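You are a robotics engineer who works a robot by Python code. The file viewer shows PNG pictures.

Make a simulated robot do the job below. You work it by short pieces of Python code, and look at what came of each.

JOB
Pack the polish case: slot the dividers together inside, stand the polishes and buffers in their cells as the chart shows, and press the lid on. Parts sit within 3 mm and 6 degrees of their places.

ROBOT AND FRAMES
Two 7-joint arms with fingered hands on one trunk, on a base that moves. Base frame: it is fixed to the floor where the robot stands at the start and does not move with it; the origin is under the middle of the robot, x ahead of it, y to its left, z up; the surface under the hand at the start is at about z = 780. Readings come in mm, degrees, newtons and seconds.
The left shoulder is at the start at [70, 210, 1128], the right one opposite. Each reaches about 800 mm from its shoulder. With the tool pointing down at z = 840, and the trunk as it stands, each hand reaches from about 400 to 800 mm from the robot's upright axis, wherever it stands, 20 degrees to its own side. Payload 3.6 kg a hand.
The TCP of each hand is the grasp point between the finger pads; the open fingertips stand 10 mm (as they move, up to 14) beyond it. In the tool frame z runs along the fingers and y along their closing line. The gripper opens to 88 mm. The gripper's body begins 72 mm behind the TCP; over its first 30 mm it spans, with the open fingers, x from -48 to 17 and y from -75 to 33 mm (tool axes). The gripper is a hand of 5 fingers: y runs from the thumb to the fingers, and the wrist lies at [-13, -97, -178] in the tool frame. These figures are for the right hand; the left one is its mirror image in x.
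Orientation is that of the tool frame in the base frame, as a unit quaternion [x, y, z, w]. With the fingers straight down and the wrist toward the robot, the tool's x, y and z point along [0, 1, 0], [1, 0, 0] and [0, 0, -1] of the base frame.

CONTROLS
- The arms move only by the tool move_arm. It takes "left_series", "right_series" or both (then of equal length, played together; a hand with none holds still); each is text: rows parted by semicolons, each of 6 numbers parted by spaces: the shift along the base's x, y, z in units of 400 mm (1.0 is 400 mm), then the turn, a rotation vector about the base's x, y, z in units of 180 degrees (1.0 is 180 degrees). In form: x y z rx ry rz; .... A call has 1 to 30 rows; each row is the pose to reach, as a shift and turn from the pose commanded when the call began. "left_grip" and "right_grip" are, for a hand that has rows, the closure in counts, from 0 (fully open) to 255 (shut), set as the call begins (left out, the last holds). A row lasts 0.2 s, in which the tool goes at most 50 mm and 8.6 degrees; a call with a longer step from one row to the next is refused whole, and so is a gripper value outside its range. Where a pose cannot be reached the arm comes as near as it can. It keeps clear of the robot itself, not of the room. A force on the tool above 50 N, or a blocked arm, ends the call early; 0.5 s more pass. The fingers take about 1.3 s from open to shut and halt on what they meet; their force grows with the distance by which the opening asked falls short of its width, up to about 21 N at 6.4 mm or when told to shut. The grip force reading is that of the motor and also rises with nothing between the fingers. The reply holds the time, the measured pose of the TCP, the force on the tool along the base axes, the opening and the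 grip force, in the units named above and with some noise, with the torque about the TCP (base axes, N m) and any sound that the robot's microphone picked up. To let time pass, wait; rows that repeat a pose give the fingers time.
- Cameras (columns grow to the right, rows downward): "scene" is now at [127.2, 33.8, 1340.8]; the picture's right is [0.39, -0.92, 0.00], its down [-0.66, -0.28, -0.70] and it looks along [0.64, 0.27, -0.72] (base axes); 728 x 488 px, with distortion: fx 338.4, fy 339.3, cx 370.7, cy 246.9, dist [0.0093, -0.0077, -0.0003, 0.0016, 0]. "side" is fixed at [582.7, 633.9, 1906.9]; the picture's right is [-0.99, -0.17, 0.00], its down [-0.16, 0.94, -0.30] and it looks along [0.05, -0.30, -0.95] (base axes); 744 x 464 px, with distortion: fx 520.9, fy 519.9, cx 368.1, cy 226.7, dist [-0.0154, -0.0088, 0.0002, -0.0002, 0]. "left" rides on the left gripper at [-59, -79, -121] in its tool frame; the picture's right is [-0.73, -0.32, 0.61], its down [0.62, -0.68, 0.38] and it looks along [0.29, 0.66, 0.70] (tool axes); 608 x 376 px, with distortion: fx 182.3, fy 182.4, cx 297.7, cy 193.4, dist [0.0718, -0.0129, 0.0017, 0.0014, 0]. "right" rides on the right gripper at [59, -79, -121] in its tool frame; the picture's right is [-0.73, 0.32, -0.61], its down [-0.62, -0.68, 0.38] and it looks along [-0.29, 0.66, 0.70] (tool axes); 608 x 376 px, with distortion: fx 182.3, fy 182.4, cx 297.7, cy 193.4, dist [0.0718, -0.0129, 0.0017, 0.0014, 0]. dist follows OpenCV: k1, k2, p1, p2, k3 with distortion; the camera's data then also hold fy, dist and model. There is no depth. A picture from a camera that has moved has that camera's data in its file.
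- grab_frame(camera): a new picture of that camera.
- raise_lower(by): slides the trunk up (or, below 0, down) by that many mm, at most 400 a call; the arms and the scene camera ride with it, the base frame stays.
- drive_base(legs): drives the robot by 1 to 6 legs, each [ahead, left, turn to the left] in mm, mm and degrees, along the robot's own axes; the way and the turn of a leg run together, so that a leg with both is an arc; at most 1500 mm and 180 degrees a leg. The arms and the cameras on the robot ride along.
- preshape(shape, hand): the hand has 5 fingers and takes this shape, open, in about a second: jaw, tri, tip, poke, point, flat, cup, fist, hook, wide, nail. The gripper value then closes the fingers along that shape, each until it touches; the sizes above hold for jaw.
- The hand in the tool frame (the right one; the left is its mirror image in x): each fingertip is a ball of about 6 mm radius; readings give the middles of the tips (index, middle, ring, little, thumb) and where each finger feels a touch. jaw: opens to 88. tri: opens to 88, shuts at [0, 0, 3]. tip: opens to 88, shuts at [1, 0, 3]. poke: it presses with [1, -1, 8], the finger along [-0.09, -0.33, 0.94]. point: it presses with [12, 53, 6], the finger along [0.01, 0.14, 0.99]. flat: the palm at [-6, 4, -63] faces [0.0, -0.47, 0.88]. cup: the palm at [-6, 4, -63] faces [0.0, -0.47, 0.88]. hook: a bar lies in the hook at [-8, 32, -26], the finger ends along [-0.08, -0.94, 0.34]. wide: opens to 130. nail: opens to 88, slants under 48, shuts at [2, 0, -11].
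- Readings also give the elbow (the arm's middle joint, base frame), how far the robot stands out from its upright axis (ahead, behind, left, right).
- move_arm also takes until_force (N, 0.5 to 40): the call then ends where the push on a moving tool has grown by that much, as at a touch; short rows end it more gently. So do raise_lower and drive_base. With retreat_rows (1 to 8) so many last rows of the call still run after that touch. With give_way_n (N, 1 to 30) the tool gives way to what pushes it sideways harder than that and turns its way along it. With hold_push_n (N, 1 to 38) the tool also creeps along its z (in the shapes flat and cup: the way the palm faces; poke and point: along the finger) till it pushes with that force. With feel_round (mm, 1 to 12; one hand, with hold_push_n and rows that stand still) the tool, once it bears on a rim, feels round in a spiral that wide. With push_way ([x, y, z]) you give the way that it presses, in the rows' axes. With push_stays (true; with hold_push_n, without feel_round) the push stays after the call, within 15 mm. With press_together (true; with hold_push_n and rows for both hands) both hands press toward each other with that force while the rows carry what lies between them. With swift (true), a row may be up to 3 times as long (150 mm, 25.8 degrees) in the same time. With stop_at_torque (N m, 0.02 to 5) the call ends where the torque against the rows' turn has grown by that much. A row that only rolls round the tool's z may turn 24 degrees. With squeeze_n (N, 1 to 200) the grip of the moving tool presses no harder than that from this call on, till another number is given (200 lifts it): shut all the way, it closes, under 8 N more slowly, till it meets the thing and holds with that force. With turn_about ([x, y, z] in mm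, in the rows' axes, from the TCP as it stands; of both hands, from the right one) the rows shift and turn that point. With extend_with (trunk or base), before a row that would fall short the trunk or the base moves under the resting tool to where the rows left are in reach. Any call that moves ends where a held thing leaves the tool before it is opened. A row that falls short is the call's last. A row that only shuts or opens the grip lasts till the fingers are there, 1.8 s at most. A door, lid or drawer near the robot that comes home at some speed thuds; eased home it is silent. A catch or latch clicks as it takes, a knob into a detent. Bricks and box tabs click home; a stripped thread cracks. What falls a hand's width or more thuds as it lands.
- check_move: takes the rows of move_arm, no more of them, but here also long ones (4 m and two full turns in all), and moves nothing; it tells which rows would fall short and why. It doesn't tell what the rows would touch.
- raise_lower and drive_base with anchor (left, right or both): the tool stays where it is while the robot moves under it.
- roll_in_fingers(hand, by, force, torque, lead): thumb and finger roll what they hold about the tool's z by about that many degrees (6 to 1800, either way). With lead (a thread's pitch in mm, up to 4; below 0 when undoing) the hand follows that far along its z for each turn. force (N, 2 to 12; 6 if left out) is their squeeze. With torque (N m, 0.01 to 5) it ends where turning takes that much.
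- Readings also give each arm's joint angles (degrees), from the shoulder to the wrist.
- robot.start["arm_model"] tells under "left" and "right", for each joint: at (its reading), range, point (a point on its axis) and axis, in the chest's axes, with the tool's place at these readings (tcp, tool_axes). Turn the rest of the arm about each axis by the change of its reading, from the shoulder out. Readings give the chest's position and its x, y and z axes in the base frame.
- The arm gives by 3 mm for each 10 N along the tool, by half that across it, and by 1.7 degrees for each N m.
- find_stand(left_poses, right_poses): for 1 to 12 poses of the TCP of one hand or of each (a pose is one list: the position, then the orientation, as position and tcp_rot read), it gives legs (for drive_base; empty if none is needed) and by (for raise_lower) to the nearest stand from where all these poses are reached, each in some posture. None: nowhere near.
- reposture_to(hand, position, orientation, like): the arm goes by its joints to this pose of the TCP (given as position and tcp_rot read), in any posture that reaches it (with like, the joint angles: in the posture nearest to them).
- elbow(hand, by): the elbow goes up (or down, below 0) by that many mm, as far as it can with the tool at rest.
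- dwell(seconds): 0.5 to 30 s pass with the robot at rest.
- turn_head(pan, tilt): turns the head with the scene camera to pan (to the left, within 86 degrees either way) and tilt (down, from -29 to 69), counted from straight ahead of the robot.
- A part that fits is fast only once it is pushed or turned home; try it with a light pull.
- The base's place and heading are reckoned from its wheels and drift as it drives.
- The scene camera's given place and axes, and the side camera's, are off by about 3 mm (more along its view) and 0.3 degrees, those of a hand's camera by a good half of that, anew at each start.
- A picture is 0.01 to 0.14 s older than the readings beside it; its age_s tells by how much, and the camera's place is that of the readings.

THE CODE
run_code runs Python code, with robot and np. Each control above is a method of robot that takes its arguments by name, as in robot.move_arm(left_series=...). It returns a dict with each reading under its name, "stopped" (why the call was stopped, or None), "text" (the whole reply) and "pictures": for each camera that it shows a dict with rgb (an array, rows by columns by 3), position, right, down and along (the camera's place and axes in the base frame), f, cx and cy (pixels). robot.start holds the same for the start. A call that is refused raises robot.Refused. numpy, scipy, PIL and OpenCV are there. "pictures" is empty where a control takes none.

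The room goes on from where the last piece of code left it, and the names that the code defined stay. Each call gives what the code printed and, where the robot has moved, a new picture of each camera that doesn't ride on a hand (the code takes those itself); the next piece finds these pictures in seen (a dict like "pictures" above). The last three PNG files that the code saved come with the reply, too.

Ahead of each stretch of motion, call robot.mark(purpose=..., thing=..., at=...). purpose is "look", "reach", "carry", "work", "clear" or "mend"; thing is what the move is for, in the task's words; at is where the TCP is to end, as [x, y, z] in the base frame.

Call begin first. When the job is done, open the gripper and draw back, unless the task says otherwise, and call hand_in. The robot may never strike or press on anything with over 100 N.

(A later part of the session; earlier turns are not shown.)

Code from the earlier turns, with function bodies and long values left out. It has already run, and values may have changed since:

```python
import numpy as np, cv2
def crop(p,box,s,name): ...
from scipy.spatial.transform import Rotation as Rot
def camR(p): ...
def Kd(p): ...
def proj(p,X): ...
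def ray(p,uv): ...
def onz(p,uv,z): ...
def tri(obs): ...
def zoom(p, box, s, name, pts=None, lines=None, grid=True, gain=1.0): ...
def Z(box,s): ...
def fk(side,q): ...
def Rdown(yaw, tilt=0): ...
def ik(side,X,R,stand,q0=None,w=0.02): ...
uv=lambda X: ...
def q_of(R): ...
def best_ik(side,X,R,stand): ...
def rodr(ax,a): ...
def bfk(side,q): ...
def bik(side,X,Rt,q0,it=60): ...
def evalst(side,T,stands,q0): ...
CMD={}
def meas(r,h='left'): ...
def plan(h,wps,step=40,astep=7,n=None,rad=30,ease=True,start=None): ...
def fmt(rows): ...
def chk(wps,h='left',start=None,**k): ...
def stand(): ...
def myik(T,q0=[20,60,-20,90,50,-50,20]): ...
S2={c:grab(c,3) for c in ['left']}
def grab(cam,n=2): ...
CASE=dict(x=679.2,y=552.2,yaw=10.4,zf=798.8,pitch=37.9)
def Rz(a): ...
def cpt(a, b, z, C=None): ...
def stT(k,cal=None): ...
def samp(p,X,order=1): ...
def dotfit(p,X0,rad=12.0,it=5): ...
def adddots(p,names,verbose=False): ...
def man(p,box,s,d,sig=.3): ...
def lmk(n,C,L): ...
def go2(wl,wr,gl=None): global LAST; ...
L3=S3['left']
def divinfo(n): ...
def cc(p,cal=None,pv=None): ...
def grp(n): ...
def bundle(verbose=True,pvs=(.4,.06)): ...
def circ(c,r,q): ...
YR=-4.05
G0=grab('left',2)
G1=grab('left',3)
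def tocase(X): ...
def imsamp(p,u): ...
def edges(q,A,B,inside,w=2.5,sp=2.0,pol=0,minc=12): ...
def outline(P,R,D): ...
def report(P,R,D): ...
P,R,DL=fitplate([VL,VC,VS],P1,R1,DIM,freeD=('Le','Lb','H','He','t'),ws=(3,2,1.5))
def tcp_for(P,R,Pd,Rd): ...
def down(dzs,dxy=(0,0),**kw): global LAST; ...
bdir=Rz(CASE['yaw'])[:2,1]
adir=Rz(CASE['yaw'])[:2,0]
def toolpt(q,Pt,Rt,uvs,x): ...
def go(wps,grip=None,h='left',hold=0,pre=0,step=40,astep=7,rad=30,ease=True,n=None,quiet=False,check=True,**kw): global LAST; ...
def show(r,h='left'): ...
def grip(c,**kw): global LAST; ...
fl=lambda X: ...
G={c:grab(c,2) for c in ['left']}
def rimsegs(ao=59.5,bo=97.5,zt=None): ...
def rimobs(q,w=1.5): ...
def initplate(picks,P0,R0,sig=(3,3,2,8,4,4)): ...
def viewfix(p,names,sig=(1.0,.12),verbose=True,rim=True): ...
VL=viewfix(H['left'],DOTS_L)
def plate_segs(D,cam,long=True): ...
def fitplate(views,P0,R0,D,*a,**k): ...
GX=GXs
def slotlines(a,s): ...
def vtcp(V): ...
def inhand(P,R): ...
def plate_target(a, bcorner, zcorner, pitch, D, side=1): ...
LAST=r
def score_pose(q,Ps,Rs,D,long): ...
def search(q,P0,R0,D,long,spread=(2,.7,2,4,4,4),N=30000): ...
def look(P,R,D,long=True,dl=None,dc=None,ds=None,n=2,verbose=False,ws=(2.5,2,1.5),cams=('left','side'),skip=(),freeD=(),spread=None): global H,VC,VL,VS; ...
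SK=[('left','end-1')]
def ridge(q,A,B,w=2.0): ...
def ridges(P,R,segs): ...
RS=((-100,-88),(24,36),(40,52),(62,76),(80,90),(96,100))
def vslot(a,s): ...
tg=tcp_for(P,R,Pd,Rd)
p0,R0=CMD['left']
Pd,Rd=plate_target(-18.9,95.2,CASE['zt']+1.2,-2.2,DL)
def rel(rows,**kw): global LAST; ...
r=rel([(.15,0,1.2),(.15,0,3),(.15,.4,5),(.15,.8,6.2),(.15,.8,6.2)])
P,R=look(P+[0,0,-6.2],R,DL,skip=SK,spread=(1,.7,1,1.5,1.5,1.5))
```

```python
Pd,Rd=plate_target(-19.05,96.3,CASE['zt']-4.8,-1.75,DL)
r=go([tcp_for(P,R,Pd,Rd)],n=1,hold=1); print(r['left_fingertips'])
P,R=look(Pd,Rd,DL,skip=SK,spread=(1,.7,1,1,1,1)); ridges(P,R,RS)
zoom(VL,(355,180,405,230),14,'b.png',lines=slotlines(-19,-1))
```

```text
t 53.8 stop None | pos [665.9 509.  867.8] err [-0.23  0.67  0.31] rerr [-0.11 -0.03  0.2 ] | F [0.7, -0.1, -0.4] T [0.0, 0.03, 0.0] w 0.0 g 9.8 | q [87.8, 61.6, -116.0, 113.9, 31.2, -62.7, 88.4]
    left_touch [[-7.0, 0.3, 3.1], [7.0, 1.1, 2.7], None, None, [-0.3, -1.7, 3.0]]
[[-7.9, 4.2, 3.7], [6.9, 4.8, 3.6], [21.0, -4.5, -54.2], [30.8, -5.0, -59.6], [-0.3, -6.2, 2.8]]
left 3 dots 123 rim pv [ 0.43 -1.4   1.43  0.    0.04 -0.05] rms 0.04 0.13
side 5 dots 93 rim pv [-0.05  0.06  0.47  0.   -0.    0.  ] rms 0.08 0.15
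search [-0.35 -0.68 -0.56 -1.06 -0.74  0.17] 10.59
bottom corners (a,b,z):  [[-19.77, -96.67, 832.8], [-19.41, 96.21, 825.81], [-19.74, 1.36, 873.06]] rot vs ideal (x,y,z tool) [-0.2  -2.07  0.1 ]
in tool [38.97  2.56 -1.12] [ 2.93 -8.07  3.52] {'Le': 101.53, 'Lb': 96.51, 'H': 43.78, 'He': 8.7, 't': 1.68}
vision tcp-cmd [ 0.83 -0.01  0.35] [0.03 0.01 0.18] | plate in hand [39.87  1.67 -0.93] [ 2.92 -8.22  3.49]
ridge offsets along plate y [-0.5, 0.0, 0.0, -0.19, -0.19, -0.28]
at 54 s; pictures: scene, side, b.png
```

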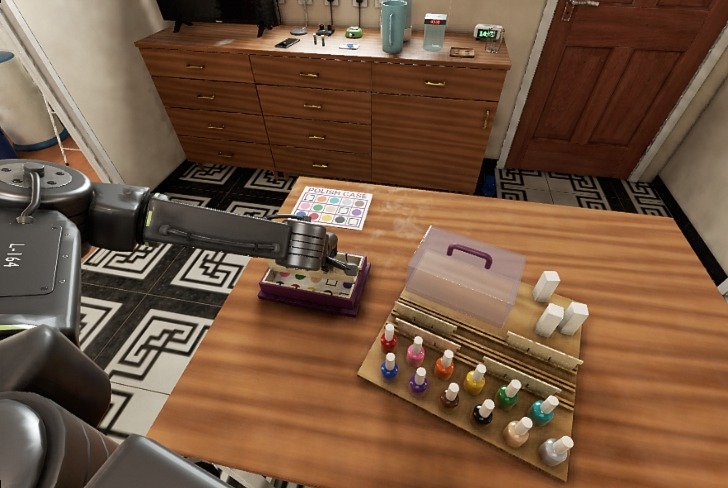

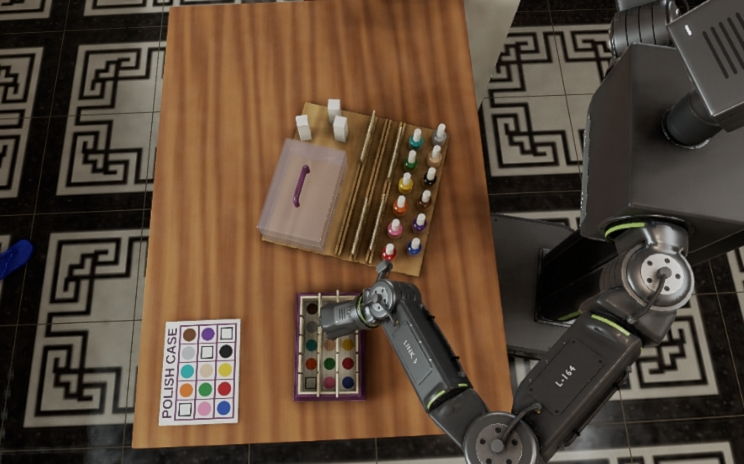

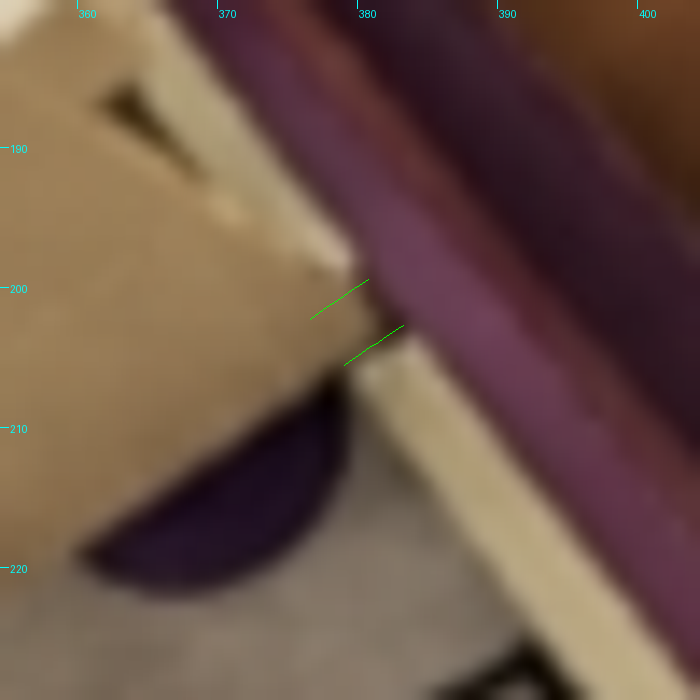

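```python
Pd,Rd=plate_target(-19.3,96.4,CASE['zt']-8,0,DL)
r=go([tcp_for(P,R,Pd,Rd)],n=6,hold=1,until_force=4); print(r['left_fingertips'])
P,R=look(Pd,Rd,DL,skip=SK,spread=(1,.7,2,1.5,2,1.5)); ridges(P,R,RS)
zoom(VL,(190,150,400,330),5,'a.png',lines=outline(P,R,DL))
```

```text
t 55.6 stop stopped in row 7 (left hand): the force on the tool changed by as much as was asked; the commanded pose now lies on the row's line, as far along as the tool got | pos [667.5 508.9 862.1] err [0.67 1.7  2.01] rerr [-0.56  0.07  0.18] | F [0.8, 2.6, 0.9] T [-0.02, 0.0, -0.01] w 0.0 g 10.1 | q [88.9, 59.9, -118.2, 113.1, 31.4, -63.6, 89.0]
    left_touch [[-7.0, 0.1, 3.1], [6.5, 1.3, 2.6], None, None, [0.3, -2.2, 2.3]]
    stopped in row 7 (left hand) the force on the tool changed by as much as was asked; the commanded pose now lies on the row's line, as far along as the tool got
[[-7.9, 4.2, 3.7], [6.9, 4.8, 3.6], [21.0, -4.5, -54.2], [30.8, -5.0, -59.6], [-0.3, -6.2, 2.8]]
left 3 dots 117 rim pv [ 1.12  0.41  0.66 -0.02  0.02  0.1 ] rms 0.03 0.14
side 5 dots 94 rim pv [-0.04  0.06  0.47  0.   -0.    0.  ] rms 0.07 0.15
search [ 1.58  0.36 -1.54 -1.05 -4.13 -0.37] 9.97
bottom corners (a,b,z):  [[-19.16, -97.37, 829.88], [-19.02, 95.01, 814.26], [-19.09, 2.37, 865.71]] rot vs ideal (x,y,z tool) [-0.   -4.64  0.04]
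in tool [40.21  1.62  1.78] [  2.87 -12.3    3.43] {'Le': 101.53, 'Lb': 96.51, 'H': 43.78, 'He': 8.7, 't': 1.68}
vision tcp-cmd [-0.09 -0.51  0.1 ] [-0.36  0.1   0.07] | plate in hand [40.66  1.74  2.1 ] [  2.88 -12.5    3.31]
ridge offsets along plate y [-0.5, -0.29, -0.29, -0.1, -0.19, -0.19]
at 56 s; pictures: scene, side, a.png
```

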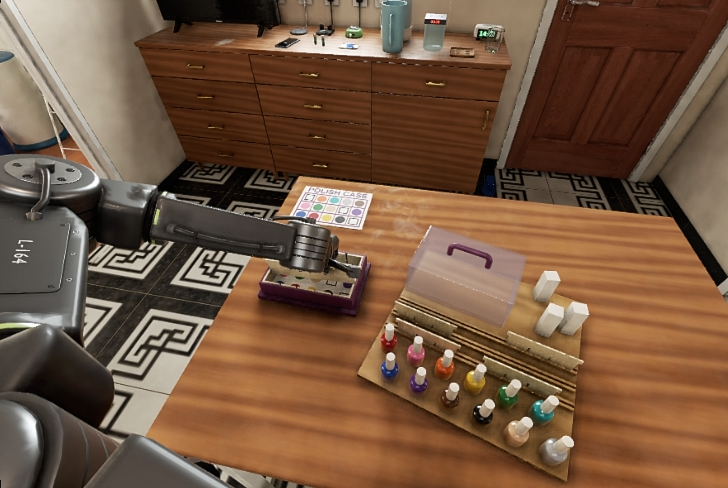

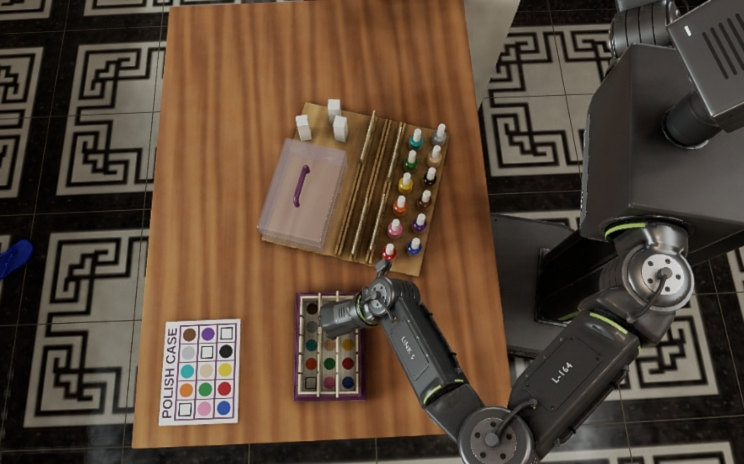

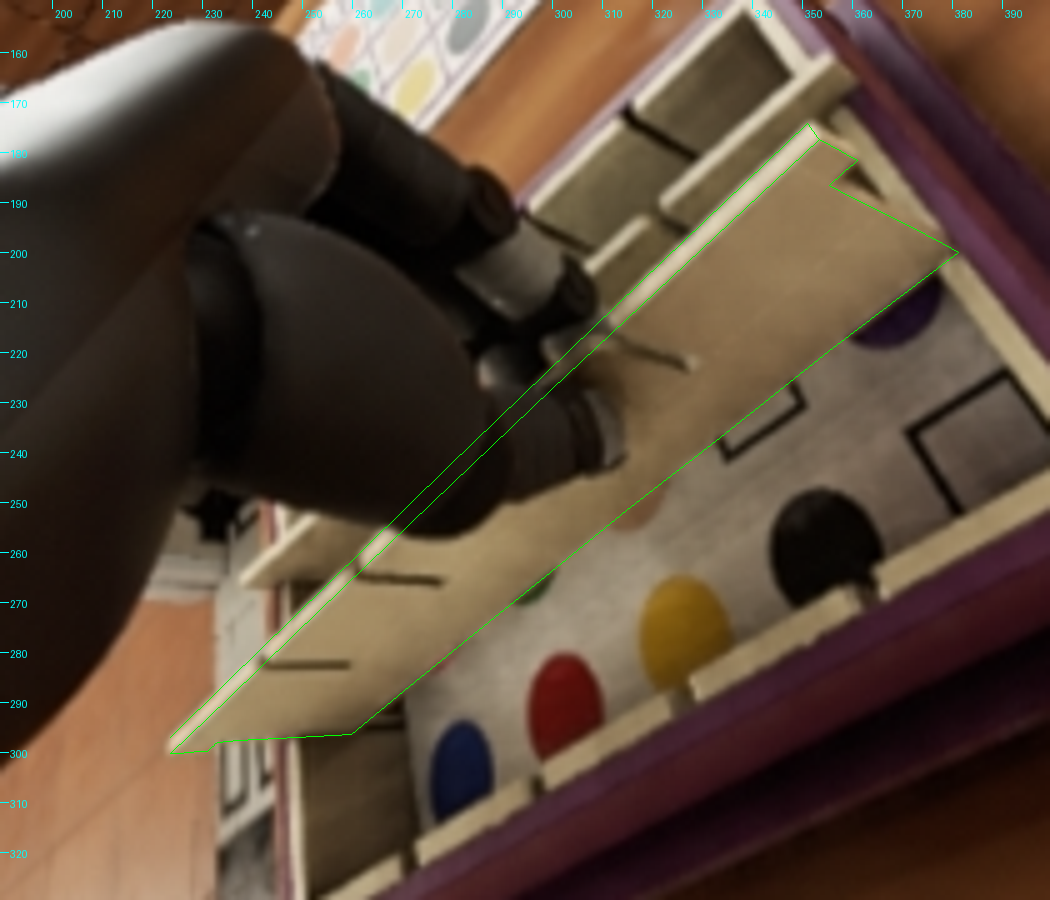

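```python
pv_,Rv_=vtcp(VL); CMD['left']=(pv_-[1.2,0,0],Rot.from_rotvec(np.radians([-.5,0,0])).as_matrix()@CMD['left'][1])
zc=814.3
w1=tcp_for(P,R,*plate_target(-19.05,95.0+1.5,zc,-4.6,DL)); w2=tcp_for(P,R,*plate_target(-19.05,96.5+0.7,zc-.5,-0.3,DL))
rows=[]
p0,R0=CMD['left']
for t in(0,.12,.28,.48,.7,.88,1,1):
    p=w1[0]+(w2[0]-w1[0])*t; rv=np.degrees(Rot.from_matrix(w1[1]@R0.T).as_rotvec())*(1-t)+np.degrees(Rot.from_matrix(w2[1]@R0.T).as_rotvec())*t
    rows.append(np.r_[p-p0,rv])
r=robot.move_arm(left_series=fmt(rows),until_force=5); LAST=r; CMD['left']=w2; show(r)
Pd,Rd=plate_target(-19.05,96.5,zc-.5,-0.3,DL)
P,R=look(Pd,Rd,DL,skip=SK,spread=(1,.7,3,1.5,3,1.5)); ridges(P,R,RS)
zoom(VL,(190,150,400,330),5,'a.png',lines=outline(P,R,DL))
```

```text
t 57.3 stop stopped in row 6 (left hand): the force on the tool changed by as much as was asked; the commanded pose now lies on the row's line, as far along as the tool got | pos [667.3 509.3 858.3] err [0.83 1.94 6.77] rerr [-1.84 -0.33  0.05] | F [-0.6, 1.6, 1.0] T [-0.03, 0.04, 0.02] w 0.0 g 10.3 | q [88.4, 58.5, -118.3, 112.6, 30.9, -65.9, 88.5]
    left_touch [[-6.3, 0.0, 2.8], [7.1, 1.4, 3.4], None, None, [0.1, -2.2, 2.8]]
    stopped in row 6 (left hand) the force on the tool changed by as much as was asked; the commanded pose now lies on the row's line, as far along as the tool got
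left 3 dots 123 rim pv [ 0.1  -0.58  1.22  0.01  0.04  0.09] rms 0.08 0.13
side 5 dots 94 rim pv [-0.04  0.06  0.37  0.   -0.    0.  ] rms 0.08 0.15
search [ 1.23  0.81 -8.12 -0.03 -6.7  -0.49] 9.5
bottom corners (a,b,z):  [[-19.32, -97.73, 830.54], [-18.55, 93.73, 806.12], [-18.58, 3.54, 861.76]] rot vs ideal (x,y,z tool) [ 0.45 -7.27  0.26]
in tool [40.76  2.14  3.85] [  3.52 -17.43   3.47] {'Le': 101.53, 'Lb': 96.51, 'H': 43.78, 'He': 8.7, 't': 1.68}
vision tcp-cmd [1.23 2.14 7.7 ] [-1.63 -0.24  0.01] | plate in hand [40.49  1.61  4.88] [  3.47 -17.65   3.42]
ridge offsets along plate y [0.0, 0.0, -0.1, -0.19, -0.19, -0.38]
at 57 s; pictures: scene, side, a.png
```

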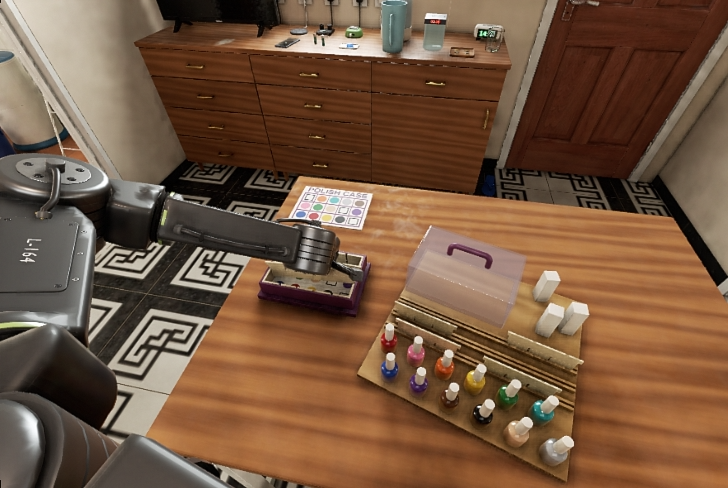

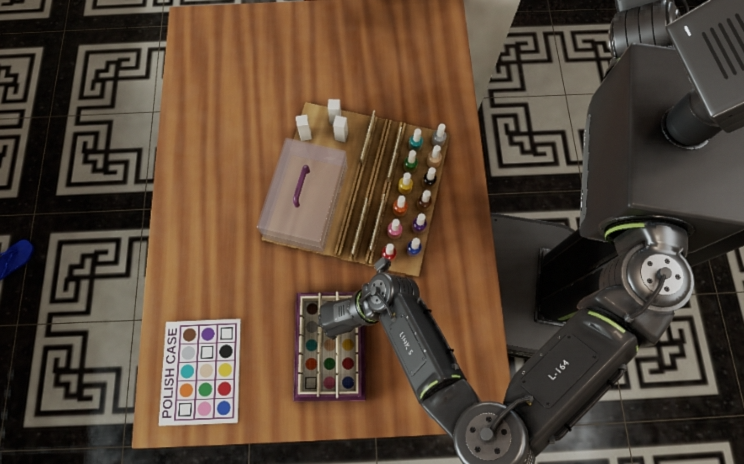

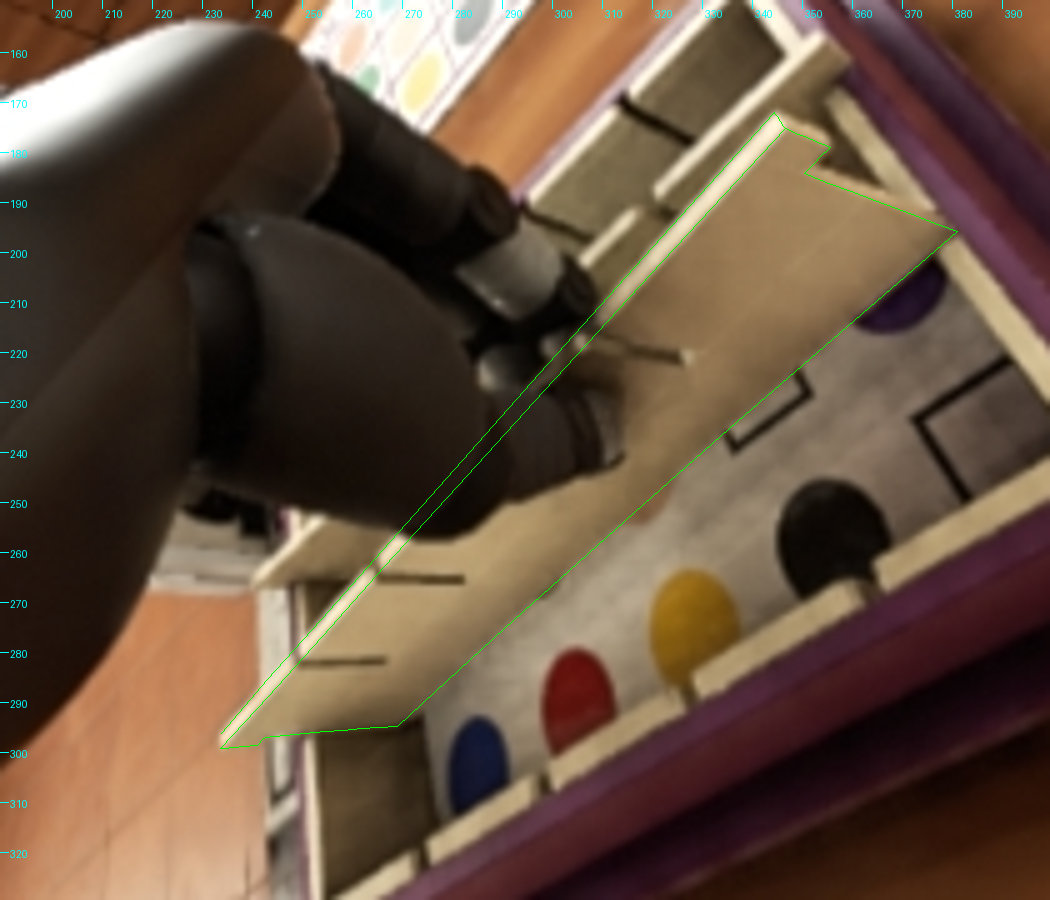

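```python
robot.mark(purpose='mend',thing='second long divider',at=fl(cpt(-19,GX,866)))
def resync():
    pv_,Rv_=vtcp(VL); CMD['left']=(pv_-[1.2,0,0],Rot.from_rotvec(np.radians([-.1,-.1,-.1])).as_matrix()@Rv_)
resync()
def rows_to(tg,ts):
    p0,R0=CMD['left']; rv=np.degrees(Rot.from_matrix(tg[1]@R0.T).as_rotvec())
    return [np.r_[(tg[0]-p0)*t,rv*t] for t in ts]
Pd,Rd=plate_target(-19.05,-95.9,CASE['zt']+0.5,-3.0,DL,side=-1); report(Pd,Rd,DL)
tg=tcp_for(P,R,Pd,Rd)
r=go([tg],n=4,hold=2); print(r['left_fingertips'])
P,R=look(Pd,Rd,DL,skip=SK,spread=(1,.7,3,1.5,3,1.5)); ridges(P,R,RS)
zoom(VL,(190,150,400,330),5,'a.png',lines=outline(P,R,DL)); zoom(VL,(355,170,405,220),14,'b.png',lines=slotlines(-19,-1))
```

```text
bottom corners (a,b,z):  [[-19.05, -95.9, 831.8], [-19.05, 96.85, 821.7], [-19.05, 2.77, 870.47]] rot vs ideal (x,y,z tool) [-0. -3. -0.]
in tool [41.55  2.11 -4.87] [  2.97 -13.17   3.28] {'Le': 101.53, 'Lb': 96.51, 'H': 43.78, 'He': 8.7, 't': 1.68}
t 58.8 stop None | pos [667.4 507.8 863.4] err [ 1.05 -1.19 -1.53] rerr [0.64 0.24 0.2 ] | F [-0.16, -0.74, -0.03] T [-0.03, 0.0, 0.03] w 0.0 g 10.3 | q [88.8, 56.0, -118.6, 112.9, 30.6, -71.8, 87.9]
    left_touch [[-6.7, 0.7, 2.9], [6.9, 0.7, 2.8], None, None, [0.3, -1.6, 3.1]]
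[[-7.9, 4.2, 3.7], [6.3, 4.2, 2.8], [21.0, -4.5, -54.2], [30.8, -5.0, -59.6], [-0.4, -6.0, 2.9]]
left 3 dots 113 rim pv [-0.37 -0.2   0.91  0.04  0.06  0.  ] rms 0.04 0.11
side 5 dots 90 rim pv [-0.05  0.07  0.4   0.   -0.    0.  ] rms 0.08 0.14
search [-2.43 -0.52  1.05 -2.16  2.13 -0.45] 10.71
bottom corners (a,b,z):  [[-18.17, -95.39, 827.74], [-19.31, 97.61, 825.76], [-19.49, 1.55, 870.52]] rot vs ideal (x,y,z tool) [-0.98 -0.58 -0.34]
in tool [40.78  1.67  3.74] [  2.43 -15.82   3.09] {'Le': 101.53, 'Lb': 96.51, 'H': 43.78, 'He': 8.7, 't': 1.68}
vision tcp-cmd [ 0.72 -0.97 -0.59] [0.74 0.18 0.25] | plate in hand [40.25  1.91  4.65] [  2.5  -15.9    3.14]
ridge offsets along plate y [-1.2, -0.58, -0.58, -0.48, -0.1, -0.19]
at 59 s; pictures: scene, side, a.png, b.png
```

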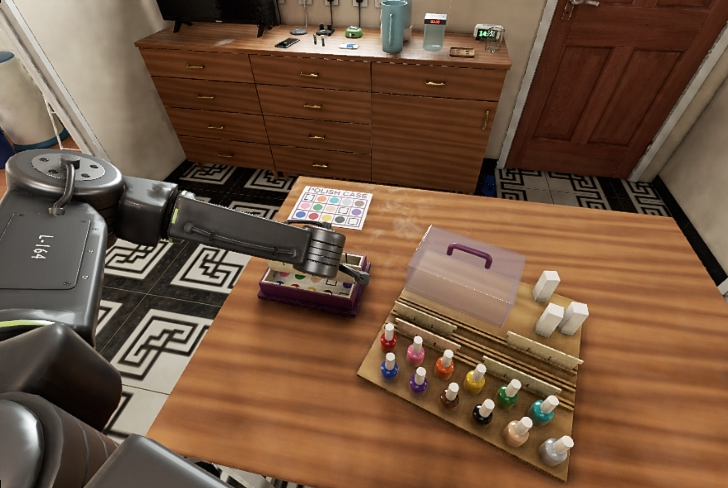

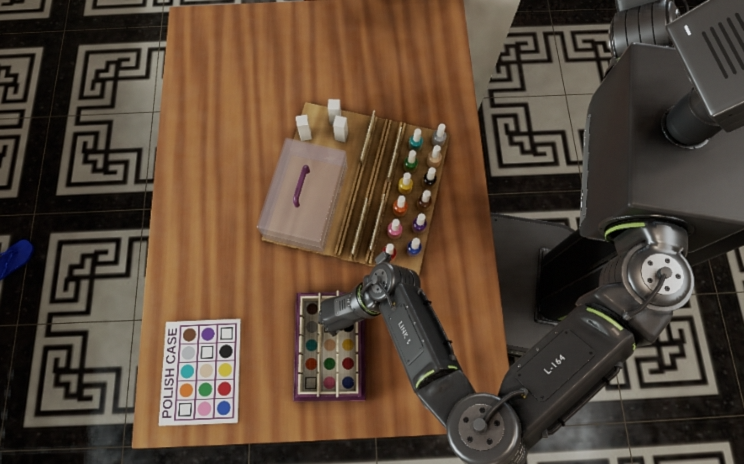

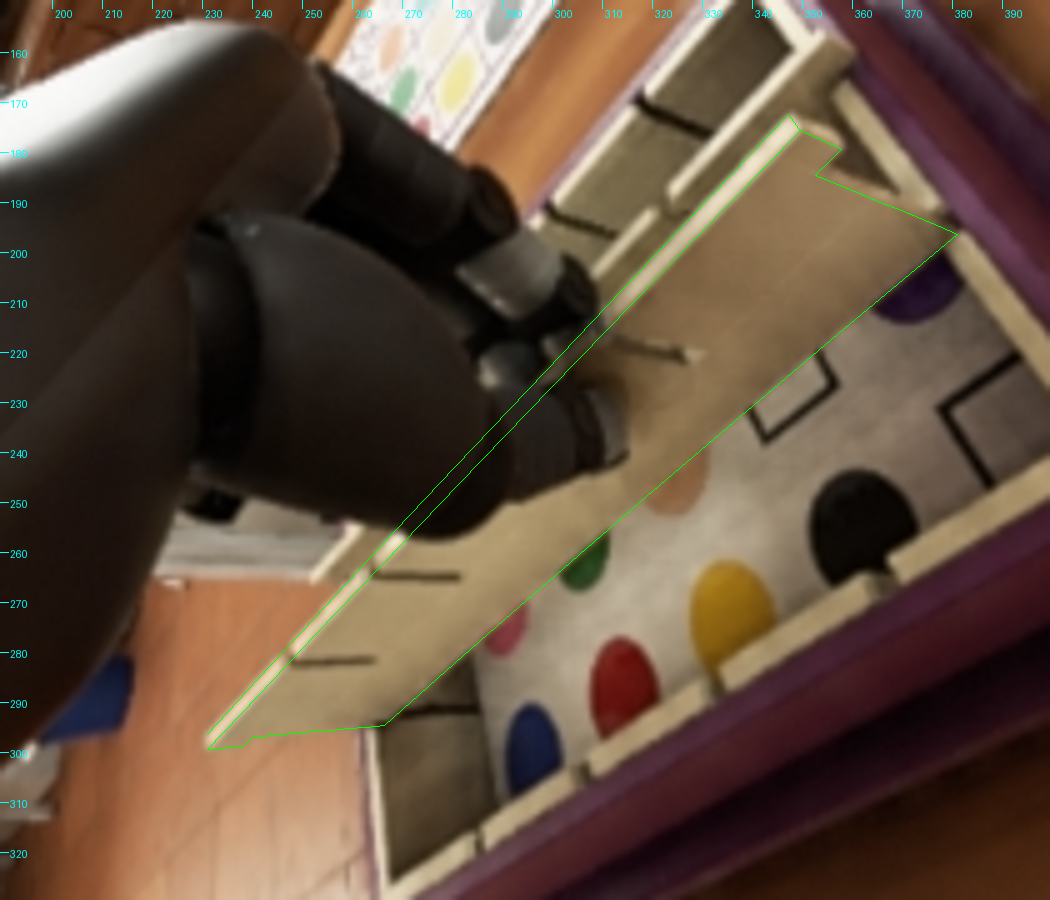

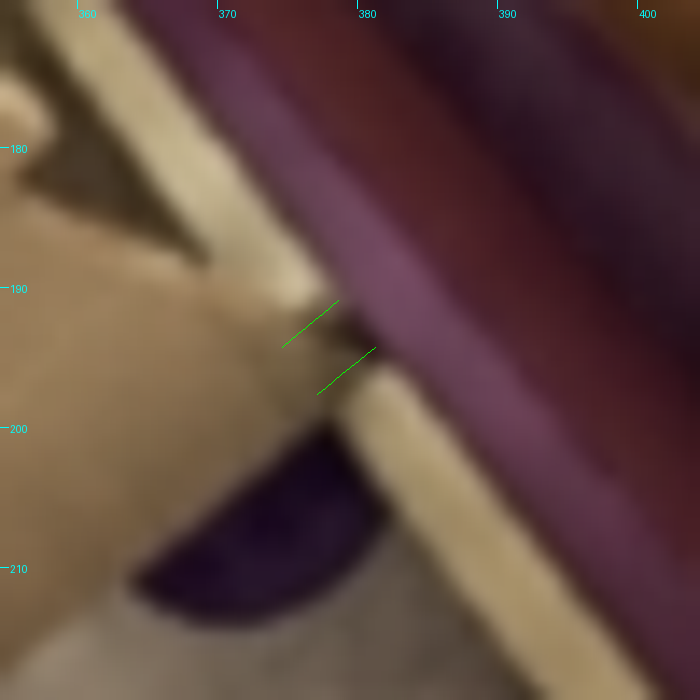

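```python
robot.mark(purpose='carry',thing='second long divider',at=fl(cpt(-19,GX,835)))
r=rel([(0,-.9,.5),(0,-.9,2),(0,-.9,4.5),(0,-.9,7.5),(0,-.9,10.5),(0,-.9,13),(0,-.9,14),(0,-.9,14)],until_force=3.5)
P,R=look(P+[0,0,-14],R,DL,skip=SK,spread=(1,.7,3,1.5,3,1.5)); ridges(P,R,RS)
zoom(VL,(190,150,400,330),5,'a.png',lines=outline(P,R,DL))
```

```text
t 60.6 stop None | pos [667.5 505.2 851.6] err [ 0.99 -2.9   0.67] rerr [0.63 0.25 0.11] | F [0.1, -3.0, 0.0] T [0.02, -0.02, -0.04] w 0.0 g 9.7 | q [86.9, 54.9, -118.6, 111.4, 29.2, -71.0, 89.1]
    left_touch [[-7.0, 0.3, 2.6], [6.8, 1.5, 3.2], None, None, [-0.7, -1.7, 3.1]]
    tips [[-8.4, 2.8, 3.1], [6.3, 4.2, 2.8]] [-1.2, -6.7, 2.4]
left 2 dots 110 rim pv [ 1.2  -0.7   0.63 -0.03 -0.01  0.05] rms 0.08 0.15
side 5 dots 90 rim pv [-0.05  0.06  0.4   0.   -0.    0.  ] rms 0.07 0.13
search [-0.87  0.74 -1.56  0.16  5.09  0.12] 9.88
bottom corners (a,b,z):  [[-18.22, -94.97, 810.45], [-19.37, 97.39, 826.35], [-19.56, -2.4, 862.02]] rot vs ideal (x,y,z tool) [-1.01  4.73 -0.3 ]
in tool [40.3   2.05  0.2 ] [  2.22 -10.5    3.18] {'Le': 101.53, 'Lb': 96.51, 'H': 43.78, 'He': 8.7, 't': 1.68}
vision tcp-cmd [ 1.27 -2.21  0.9 ] [0.73 0.2  0.15] | plate in hand [39.66  1.63  0.3 ] [  2.28 -10.59   3.23]
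ridge offsets along plate y [-0.4, -0.39, -0.19, -0.29, 0.0, 0.0]
at 61 s; pictures: scene, side, a.png
```

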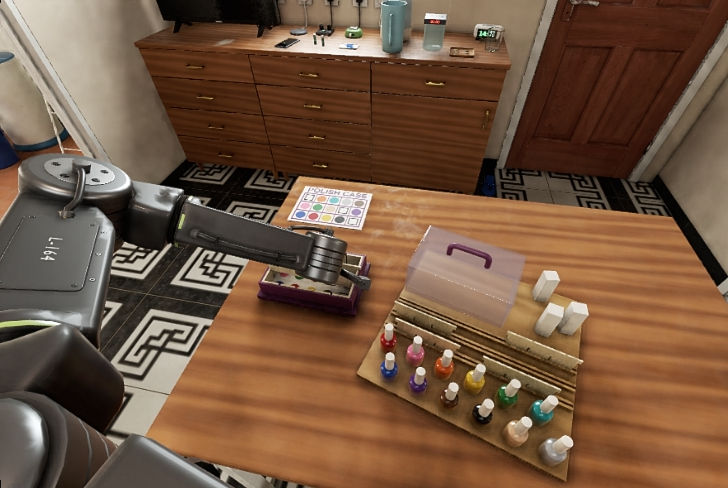

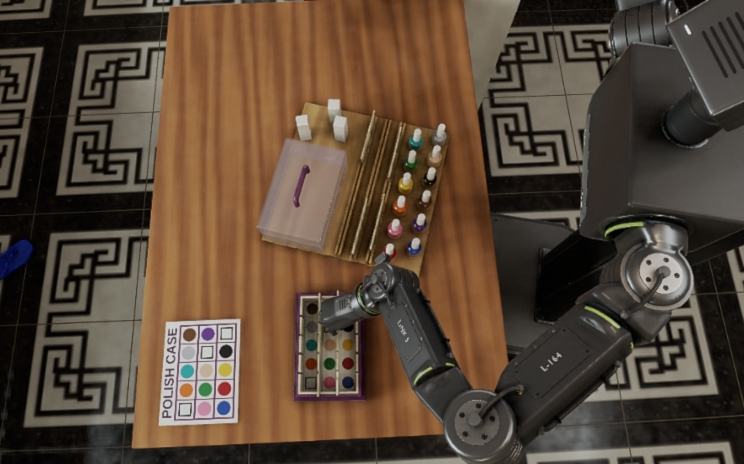

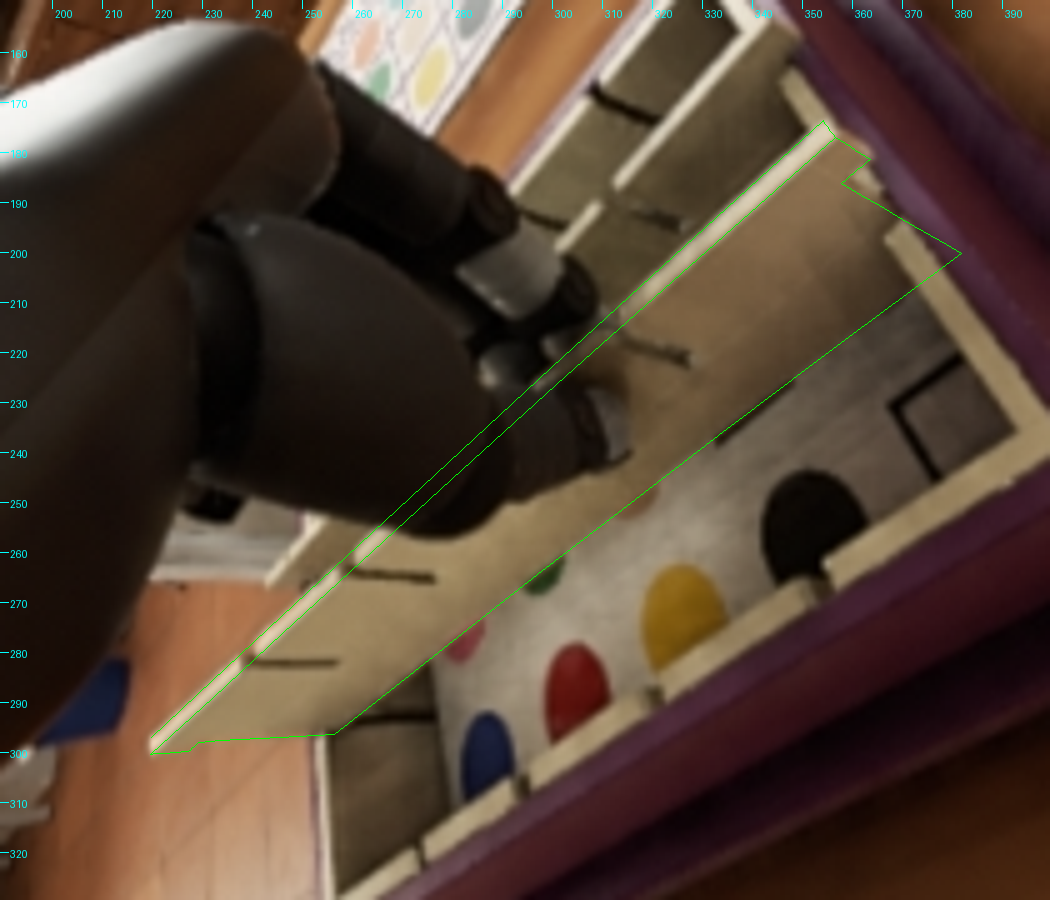

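```python
w1=tcp_for(P,R,*plate_target(-18.8,-94.97-2.0,810.45,4.73,DL,side=-1)); w2=tcp_for(P,R,*plate_target(-18.8,-96.5-1.6,810.0,0,DL,side=-1))
def twoleg(w1,w2,ts,**kw):
    global LAST
    p0,R0=CMD['left']; rows=[]
    for t in ts:
        p=w1[0]+(w2[0]-w1[0])*t; rv=np.degrees(Rot.from_matrix(w1[1]@R0.T).as_rotvec())*(1-t)+np.degrees(Rot.from_matrix(w2[1]@R0.T).as_rotvec())*t
        rows.append(np.r_[p-p0,rv])
    r=robot.move_arm(left_series=fmt(rows),**kw); LAST=r; CMD['left']=w2; show(r); return r
r=twoleg(w1,w2,(0,0,.15,.35,.6,.85,1,1,1),until_force=7)
Pd,Rd=plate_target(-19.0,-96.5,810.0,0,DL,side=-1)
P,R=look(Pd,Rd,DL,skip=SK,spread=(1,.7,3,1.5,3,1.5)); ridges(P,R,RS)
if r['stopped']: resync()
zoom(VL,(190,150,400,330),5,'a.png',lines=outline(P,R,DL))
```

```text
t 62.5 stop None | pos [667.5 508.3 845.4] err [ 0.6   0.11 -0.29] rerr [ 0.47 -0.07  0.39] | F [0.23, 0.11, -0.06] T [0.01, 0.02, -0.03] w 0.0 g 10.1 | q [85.7, 57.4, -117.5, 110.9, 29.6, -65.4, 89.3]
    left_touch [[-8.0, -0.8, 4.2], [8.4, 1.3, 3.0], None, None, [0.0, -2.5, 2.9]]
left 2 dots 113 rim pv [ 0.09 -1.96  1.7   0.03  0.03  0.05] rms 0.03 0.14
side 5 dots 94 rim pv [-0.04  0.06  0.43  0.   -0.    0.  ] rms 0.07 0.15
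search [ 0.78 -0.51  0.52 -1.39 -2.83 -0.06] 9.7
bottom corners (a,b,z):  [[-19.08, -97.82, 812.34], [-18.64, 94.98, 803.32], [-19.8, 0.63, 851.56]] rot vs ideal (x,y,z tool) [-1.24 -2.68  0.1 ]
in tool [39.44  1.05  0.9 ] [  1.32 -13.01   3.45] {'Le': 101.53, 'Lb': 96.51, 'H': 43.78, 'He': 8.7, 't': 1.68}
vision tcp-cmd [ 0.84 -0.69 -0.43] [ 0.62 -0.11  0.19] | plate in hand [40.29  0.88  0.99] [  1.4  -13.14   3.25]
ridge offsets along plate y [0.71, 0.0, -0.1, -0.19, -0.29, -0.29]
at 63 s; pictures: scene, side, a.png
```

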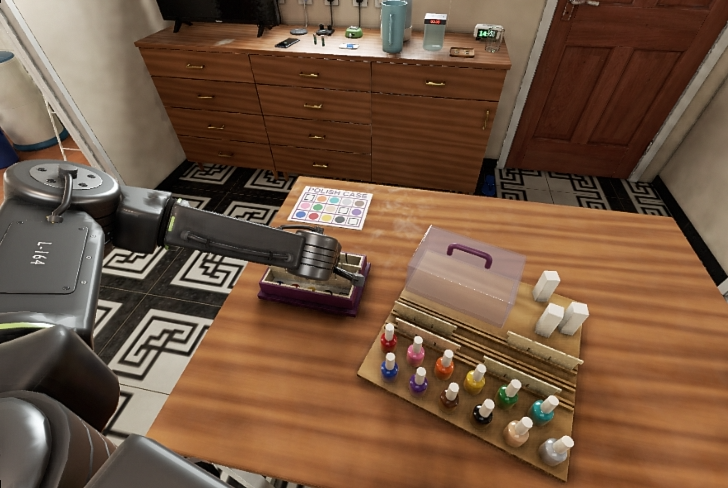

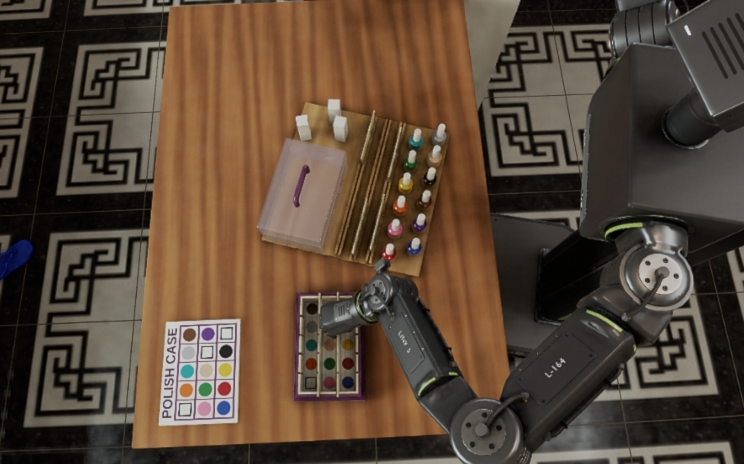

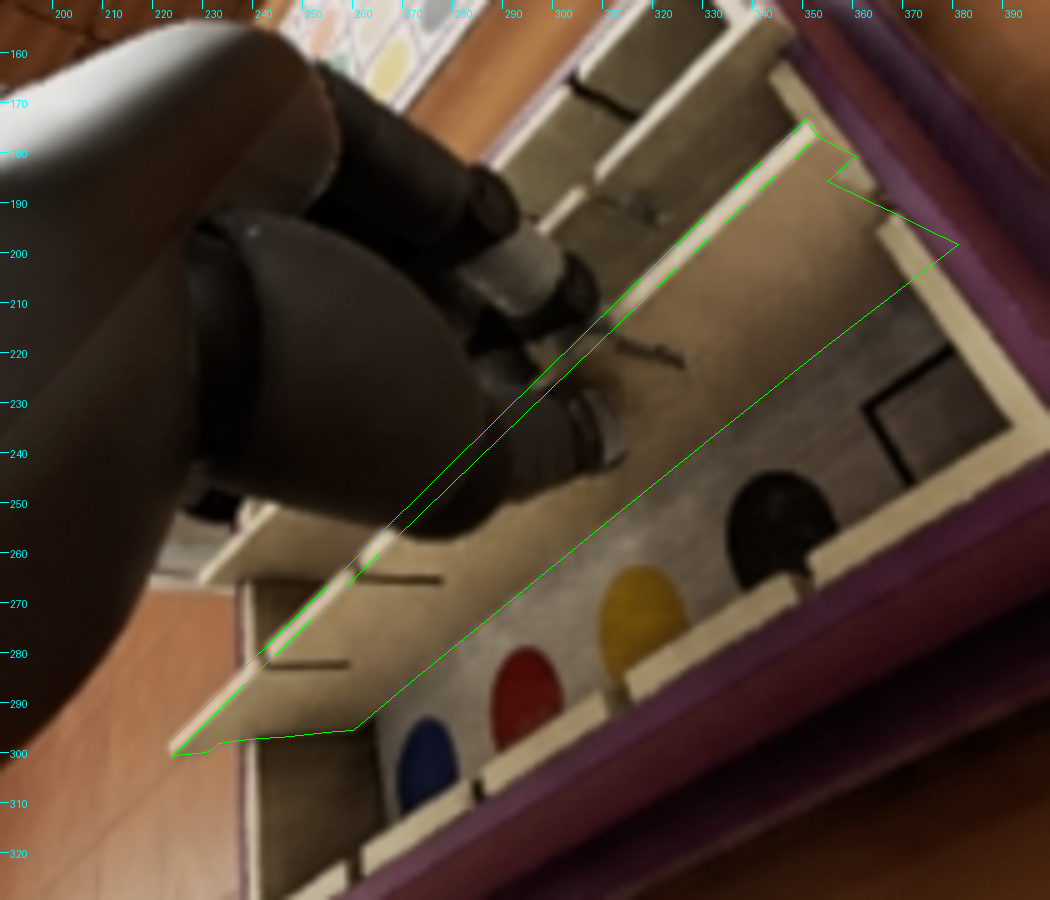

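```python
r=rel([(0,.9,1),(0,.9,3.5),(0,.7,6),(0,.3,8.5),(0,0,10.5),(0,-.2,12),(0,-.2,13),(0,-.2,13.5),(0,-.2,13.5),(0,-.2,13.5)],until_force=4.5)
P,R=look(cpt(-19,0,841.4),Rdown(CASE['yaw']),DL,skip=SK,spread=(1,.5,2,1,2,.5))
if r['stopped']: resync()
zoom(VL,(190,150,400,330),5,'a.png',lines=outline(P,R,DL))
```

```text
t 64.8 stop None | pos [666.9 507.7 833.6] err [-0.04 -0.29  1.41] rerr [ 0.66 -0.2   0.22] | F [0.69, 0.84, 3.17] T [0.01, -0.01, -0.05] w 0.0 g 10.1 | q [84.0, 56.5, -117.5, 109.5, 28.1, -64.8, 90.5]
    left_touch [[-7.2, -0.4, 3.6], [9.6, 0.9, 2.5], None, None, [0.7, -2.1, 3.8]]
    tips [[-7.4, 4.1, 3.7], [8.8, 4.7, 2.6]] [0.6, -5.8, 3.6]
left 1 dots 112 rim pv [-0.84 -1.5   0.22  0.03  0.04 -0.02] rms 0.06 0.12
side 5 dots 94 rim pv [-0.02  0.07  0.38  0.   -0.   -0.  ] rms 0.07 0.15
search [ 0.68  0.13  0.49 -1.37  0.18 -0.28] 9.98
bottom corners (a,b,z):  [[-19.01, -96.57, 798.29], [-18.26, 96.44, 797.24], [-19.84, 0.17, 841.53]] rot vs ideal (x,y,z tool) [-1.58 -0.31  0.22]
in tool [39.75  1.69 -0.72] [  1.07 -10.8    3.42] {'Le': 101.53, 'Lb': 96.51, 'H': 43.78, 'He': 8.7, 't': 1.68}
vision tcp-cmd [ 0.71 -1.45  1.41] [ 0.77 -0.17  0.29] | plate in hand [41.04  1.28 -0.42] [  1.06 -10.91   3.49]
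at 65 s; pictures: scene, side, a.png
```

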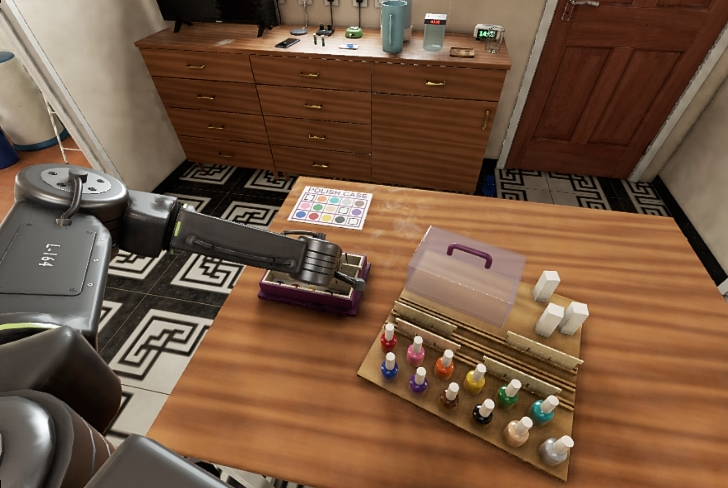

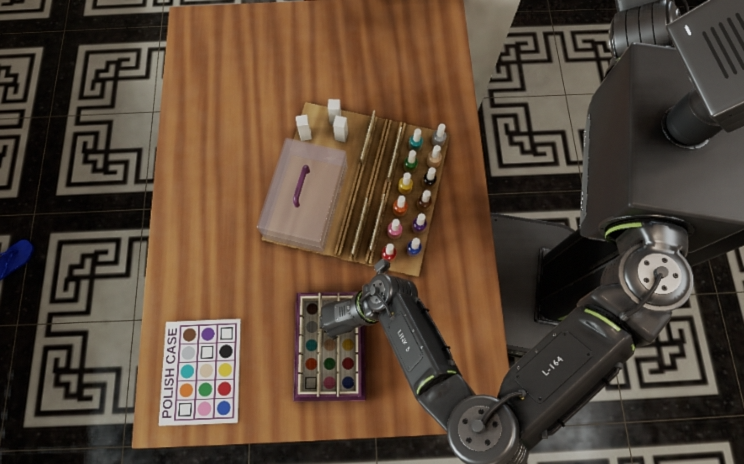

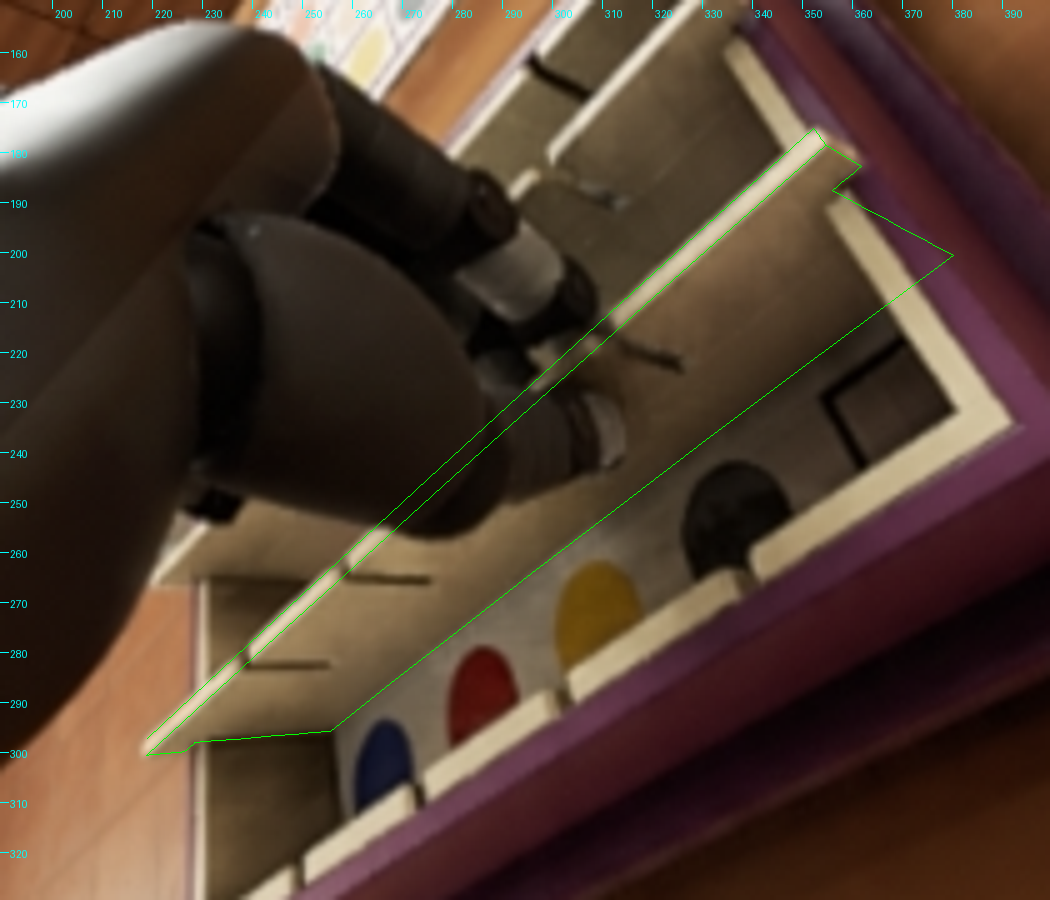

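```python
DS=dict(DL); DS['Le']=DL['Le']-38; DS['Lb']=DL['Lb']-38
GX=300
SH={}
for n,views in(('D2S',[G['left'],G0,L3,S2['left']]),('D3S',[G['left'],L3]),('D1a',[G['left'],S2['left'],L3]),('D1b',[G0,L3,G1])):
    c=divinfo(n)[0]; res=[]
    for p in views:
        q=cc(p)
        try:
            Pp,Rp,_=fitplate([q],c,Rdown(YR),DS,long=False,ws=(2.5,2,1.5),skip=[('left','bot')],prior=lambda P,R:np.r_[(P[2]-835.5)/.1,(P[:2]-c[:2])/2,np.degrees(Rot.from_matrix(Rdown(YR).T@R).as_rotvec())/[1,.03,.1]],verbose=False)
            d=Rz(YR).T@(Pp-c); res.append(d); print(n,d,np.degrees(Rot.from_matrix(Rdown(YR).T@Rp).as_rotvec()))
        except Exception as e: print(n,'fail',e)
    SH[n]=c+Rz(YR)@np.r_[np.median(res,0)[:2],0]; SH[n][2]=835.5
print(SH)
zoom(cc(G['left']),(160,60,608,376),2.8,'a.png',lines=sum([outline(SH[n],Rdown(YR),DS) for n in SH],[]))
GX=0
```

```text
D2S [-1.57 -0.31 -1.3 ] [-0.04  0.    0.04]
D2S [-1.7  -4.47 -0.05] [-0.33 -0.    0.04]
D2S [ 1.03  1.63 -0.02] [-0.71  0.    0.01]
D2S [-0.25  1.17 -0.02] [ 2.7  -0.    0.14]
D3S [ 1.53  0.17 -0.04] [ 0.74 -0.   -0.02]
D3S [ 0.35 -0.32  0.93] [-0.    0.    0.11]
D1a [-1.7  -0.82  1.79] [ 0.11 -0.   -0.02]
D1a [-0.63 -0.87 -0.01] [0.8  0.   0.05]
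D1a [ 0.58  1.71 -0.  ] [-0.87  0.    0.03]
D1b [-0.74 -2.05 -2.75] [1.99 0.01 0.07]
D1b [ 0.15 -0.13 -0.07] [0.48 0.   0.09]
D1b [-0.72 -1.89 -2.59] [1.56 0.01 0.09]
{'D2S': array([658.88, 290.87, 835.5 ]), 'D3S': array([680.1 ,  73.39, 835.5 ]), 'D1a': array([623.21, 274.8 , 835.5 ]), 'D1b': array([611.19, 104.21, 835.5 ])}
at 65 s; pictures: a.png
```

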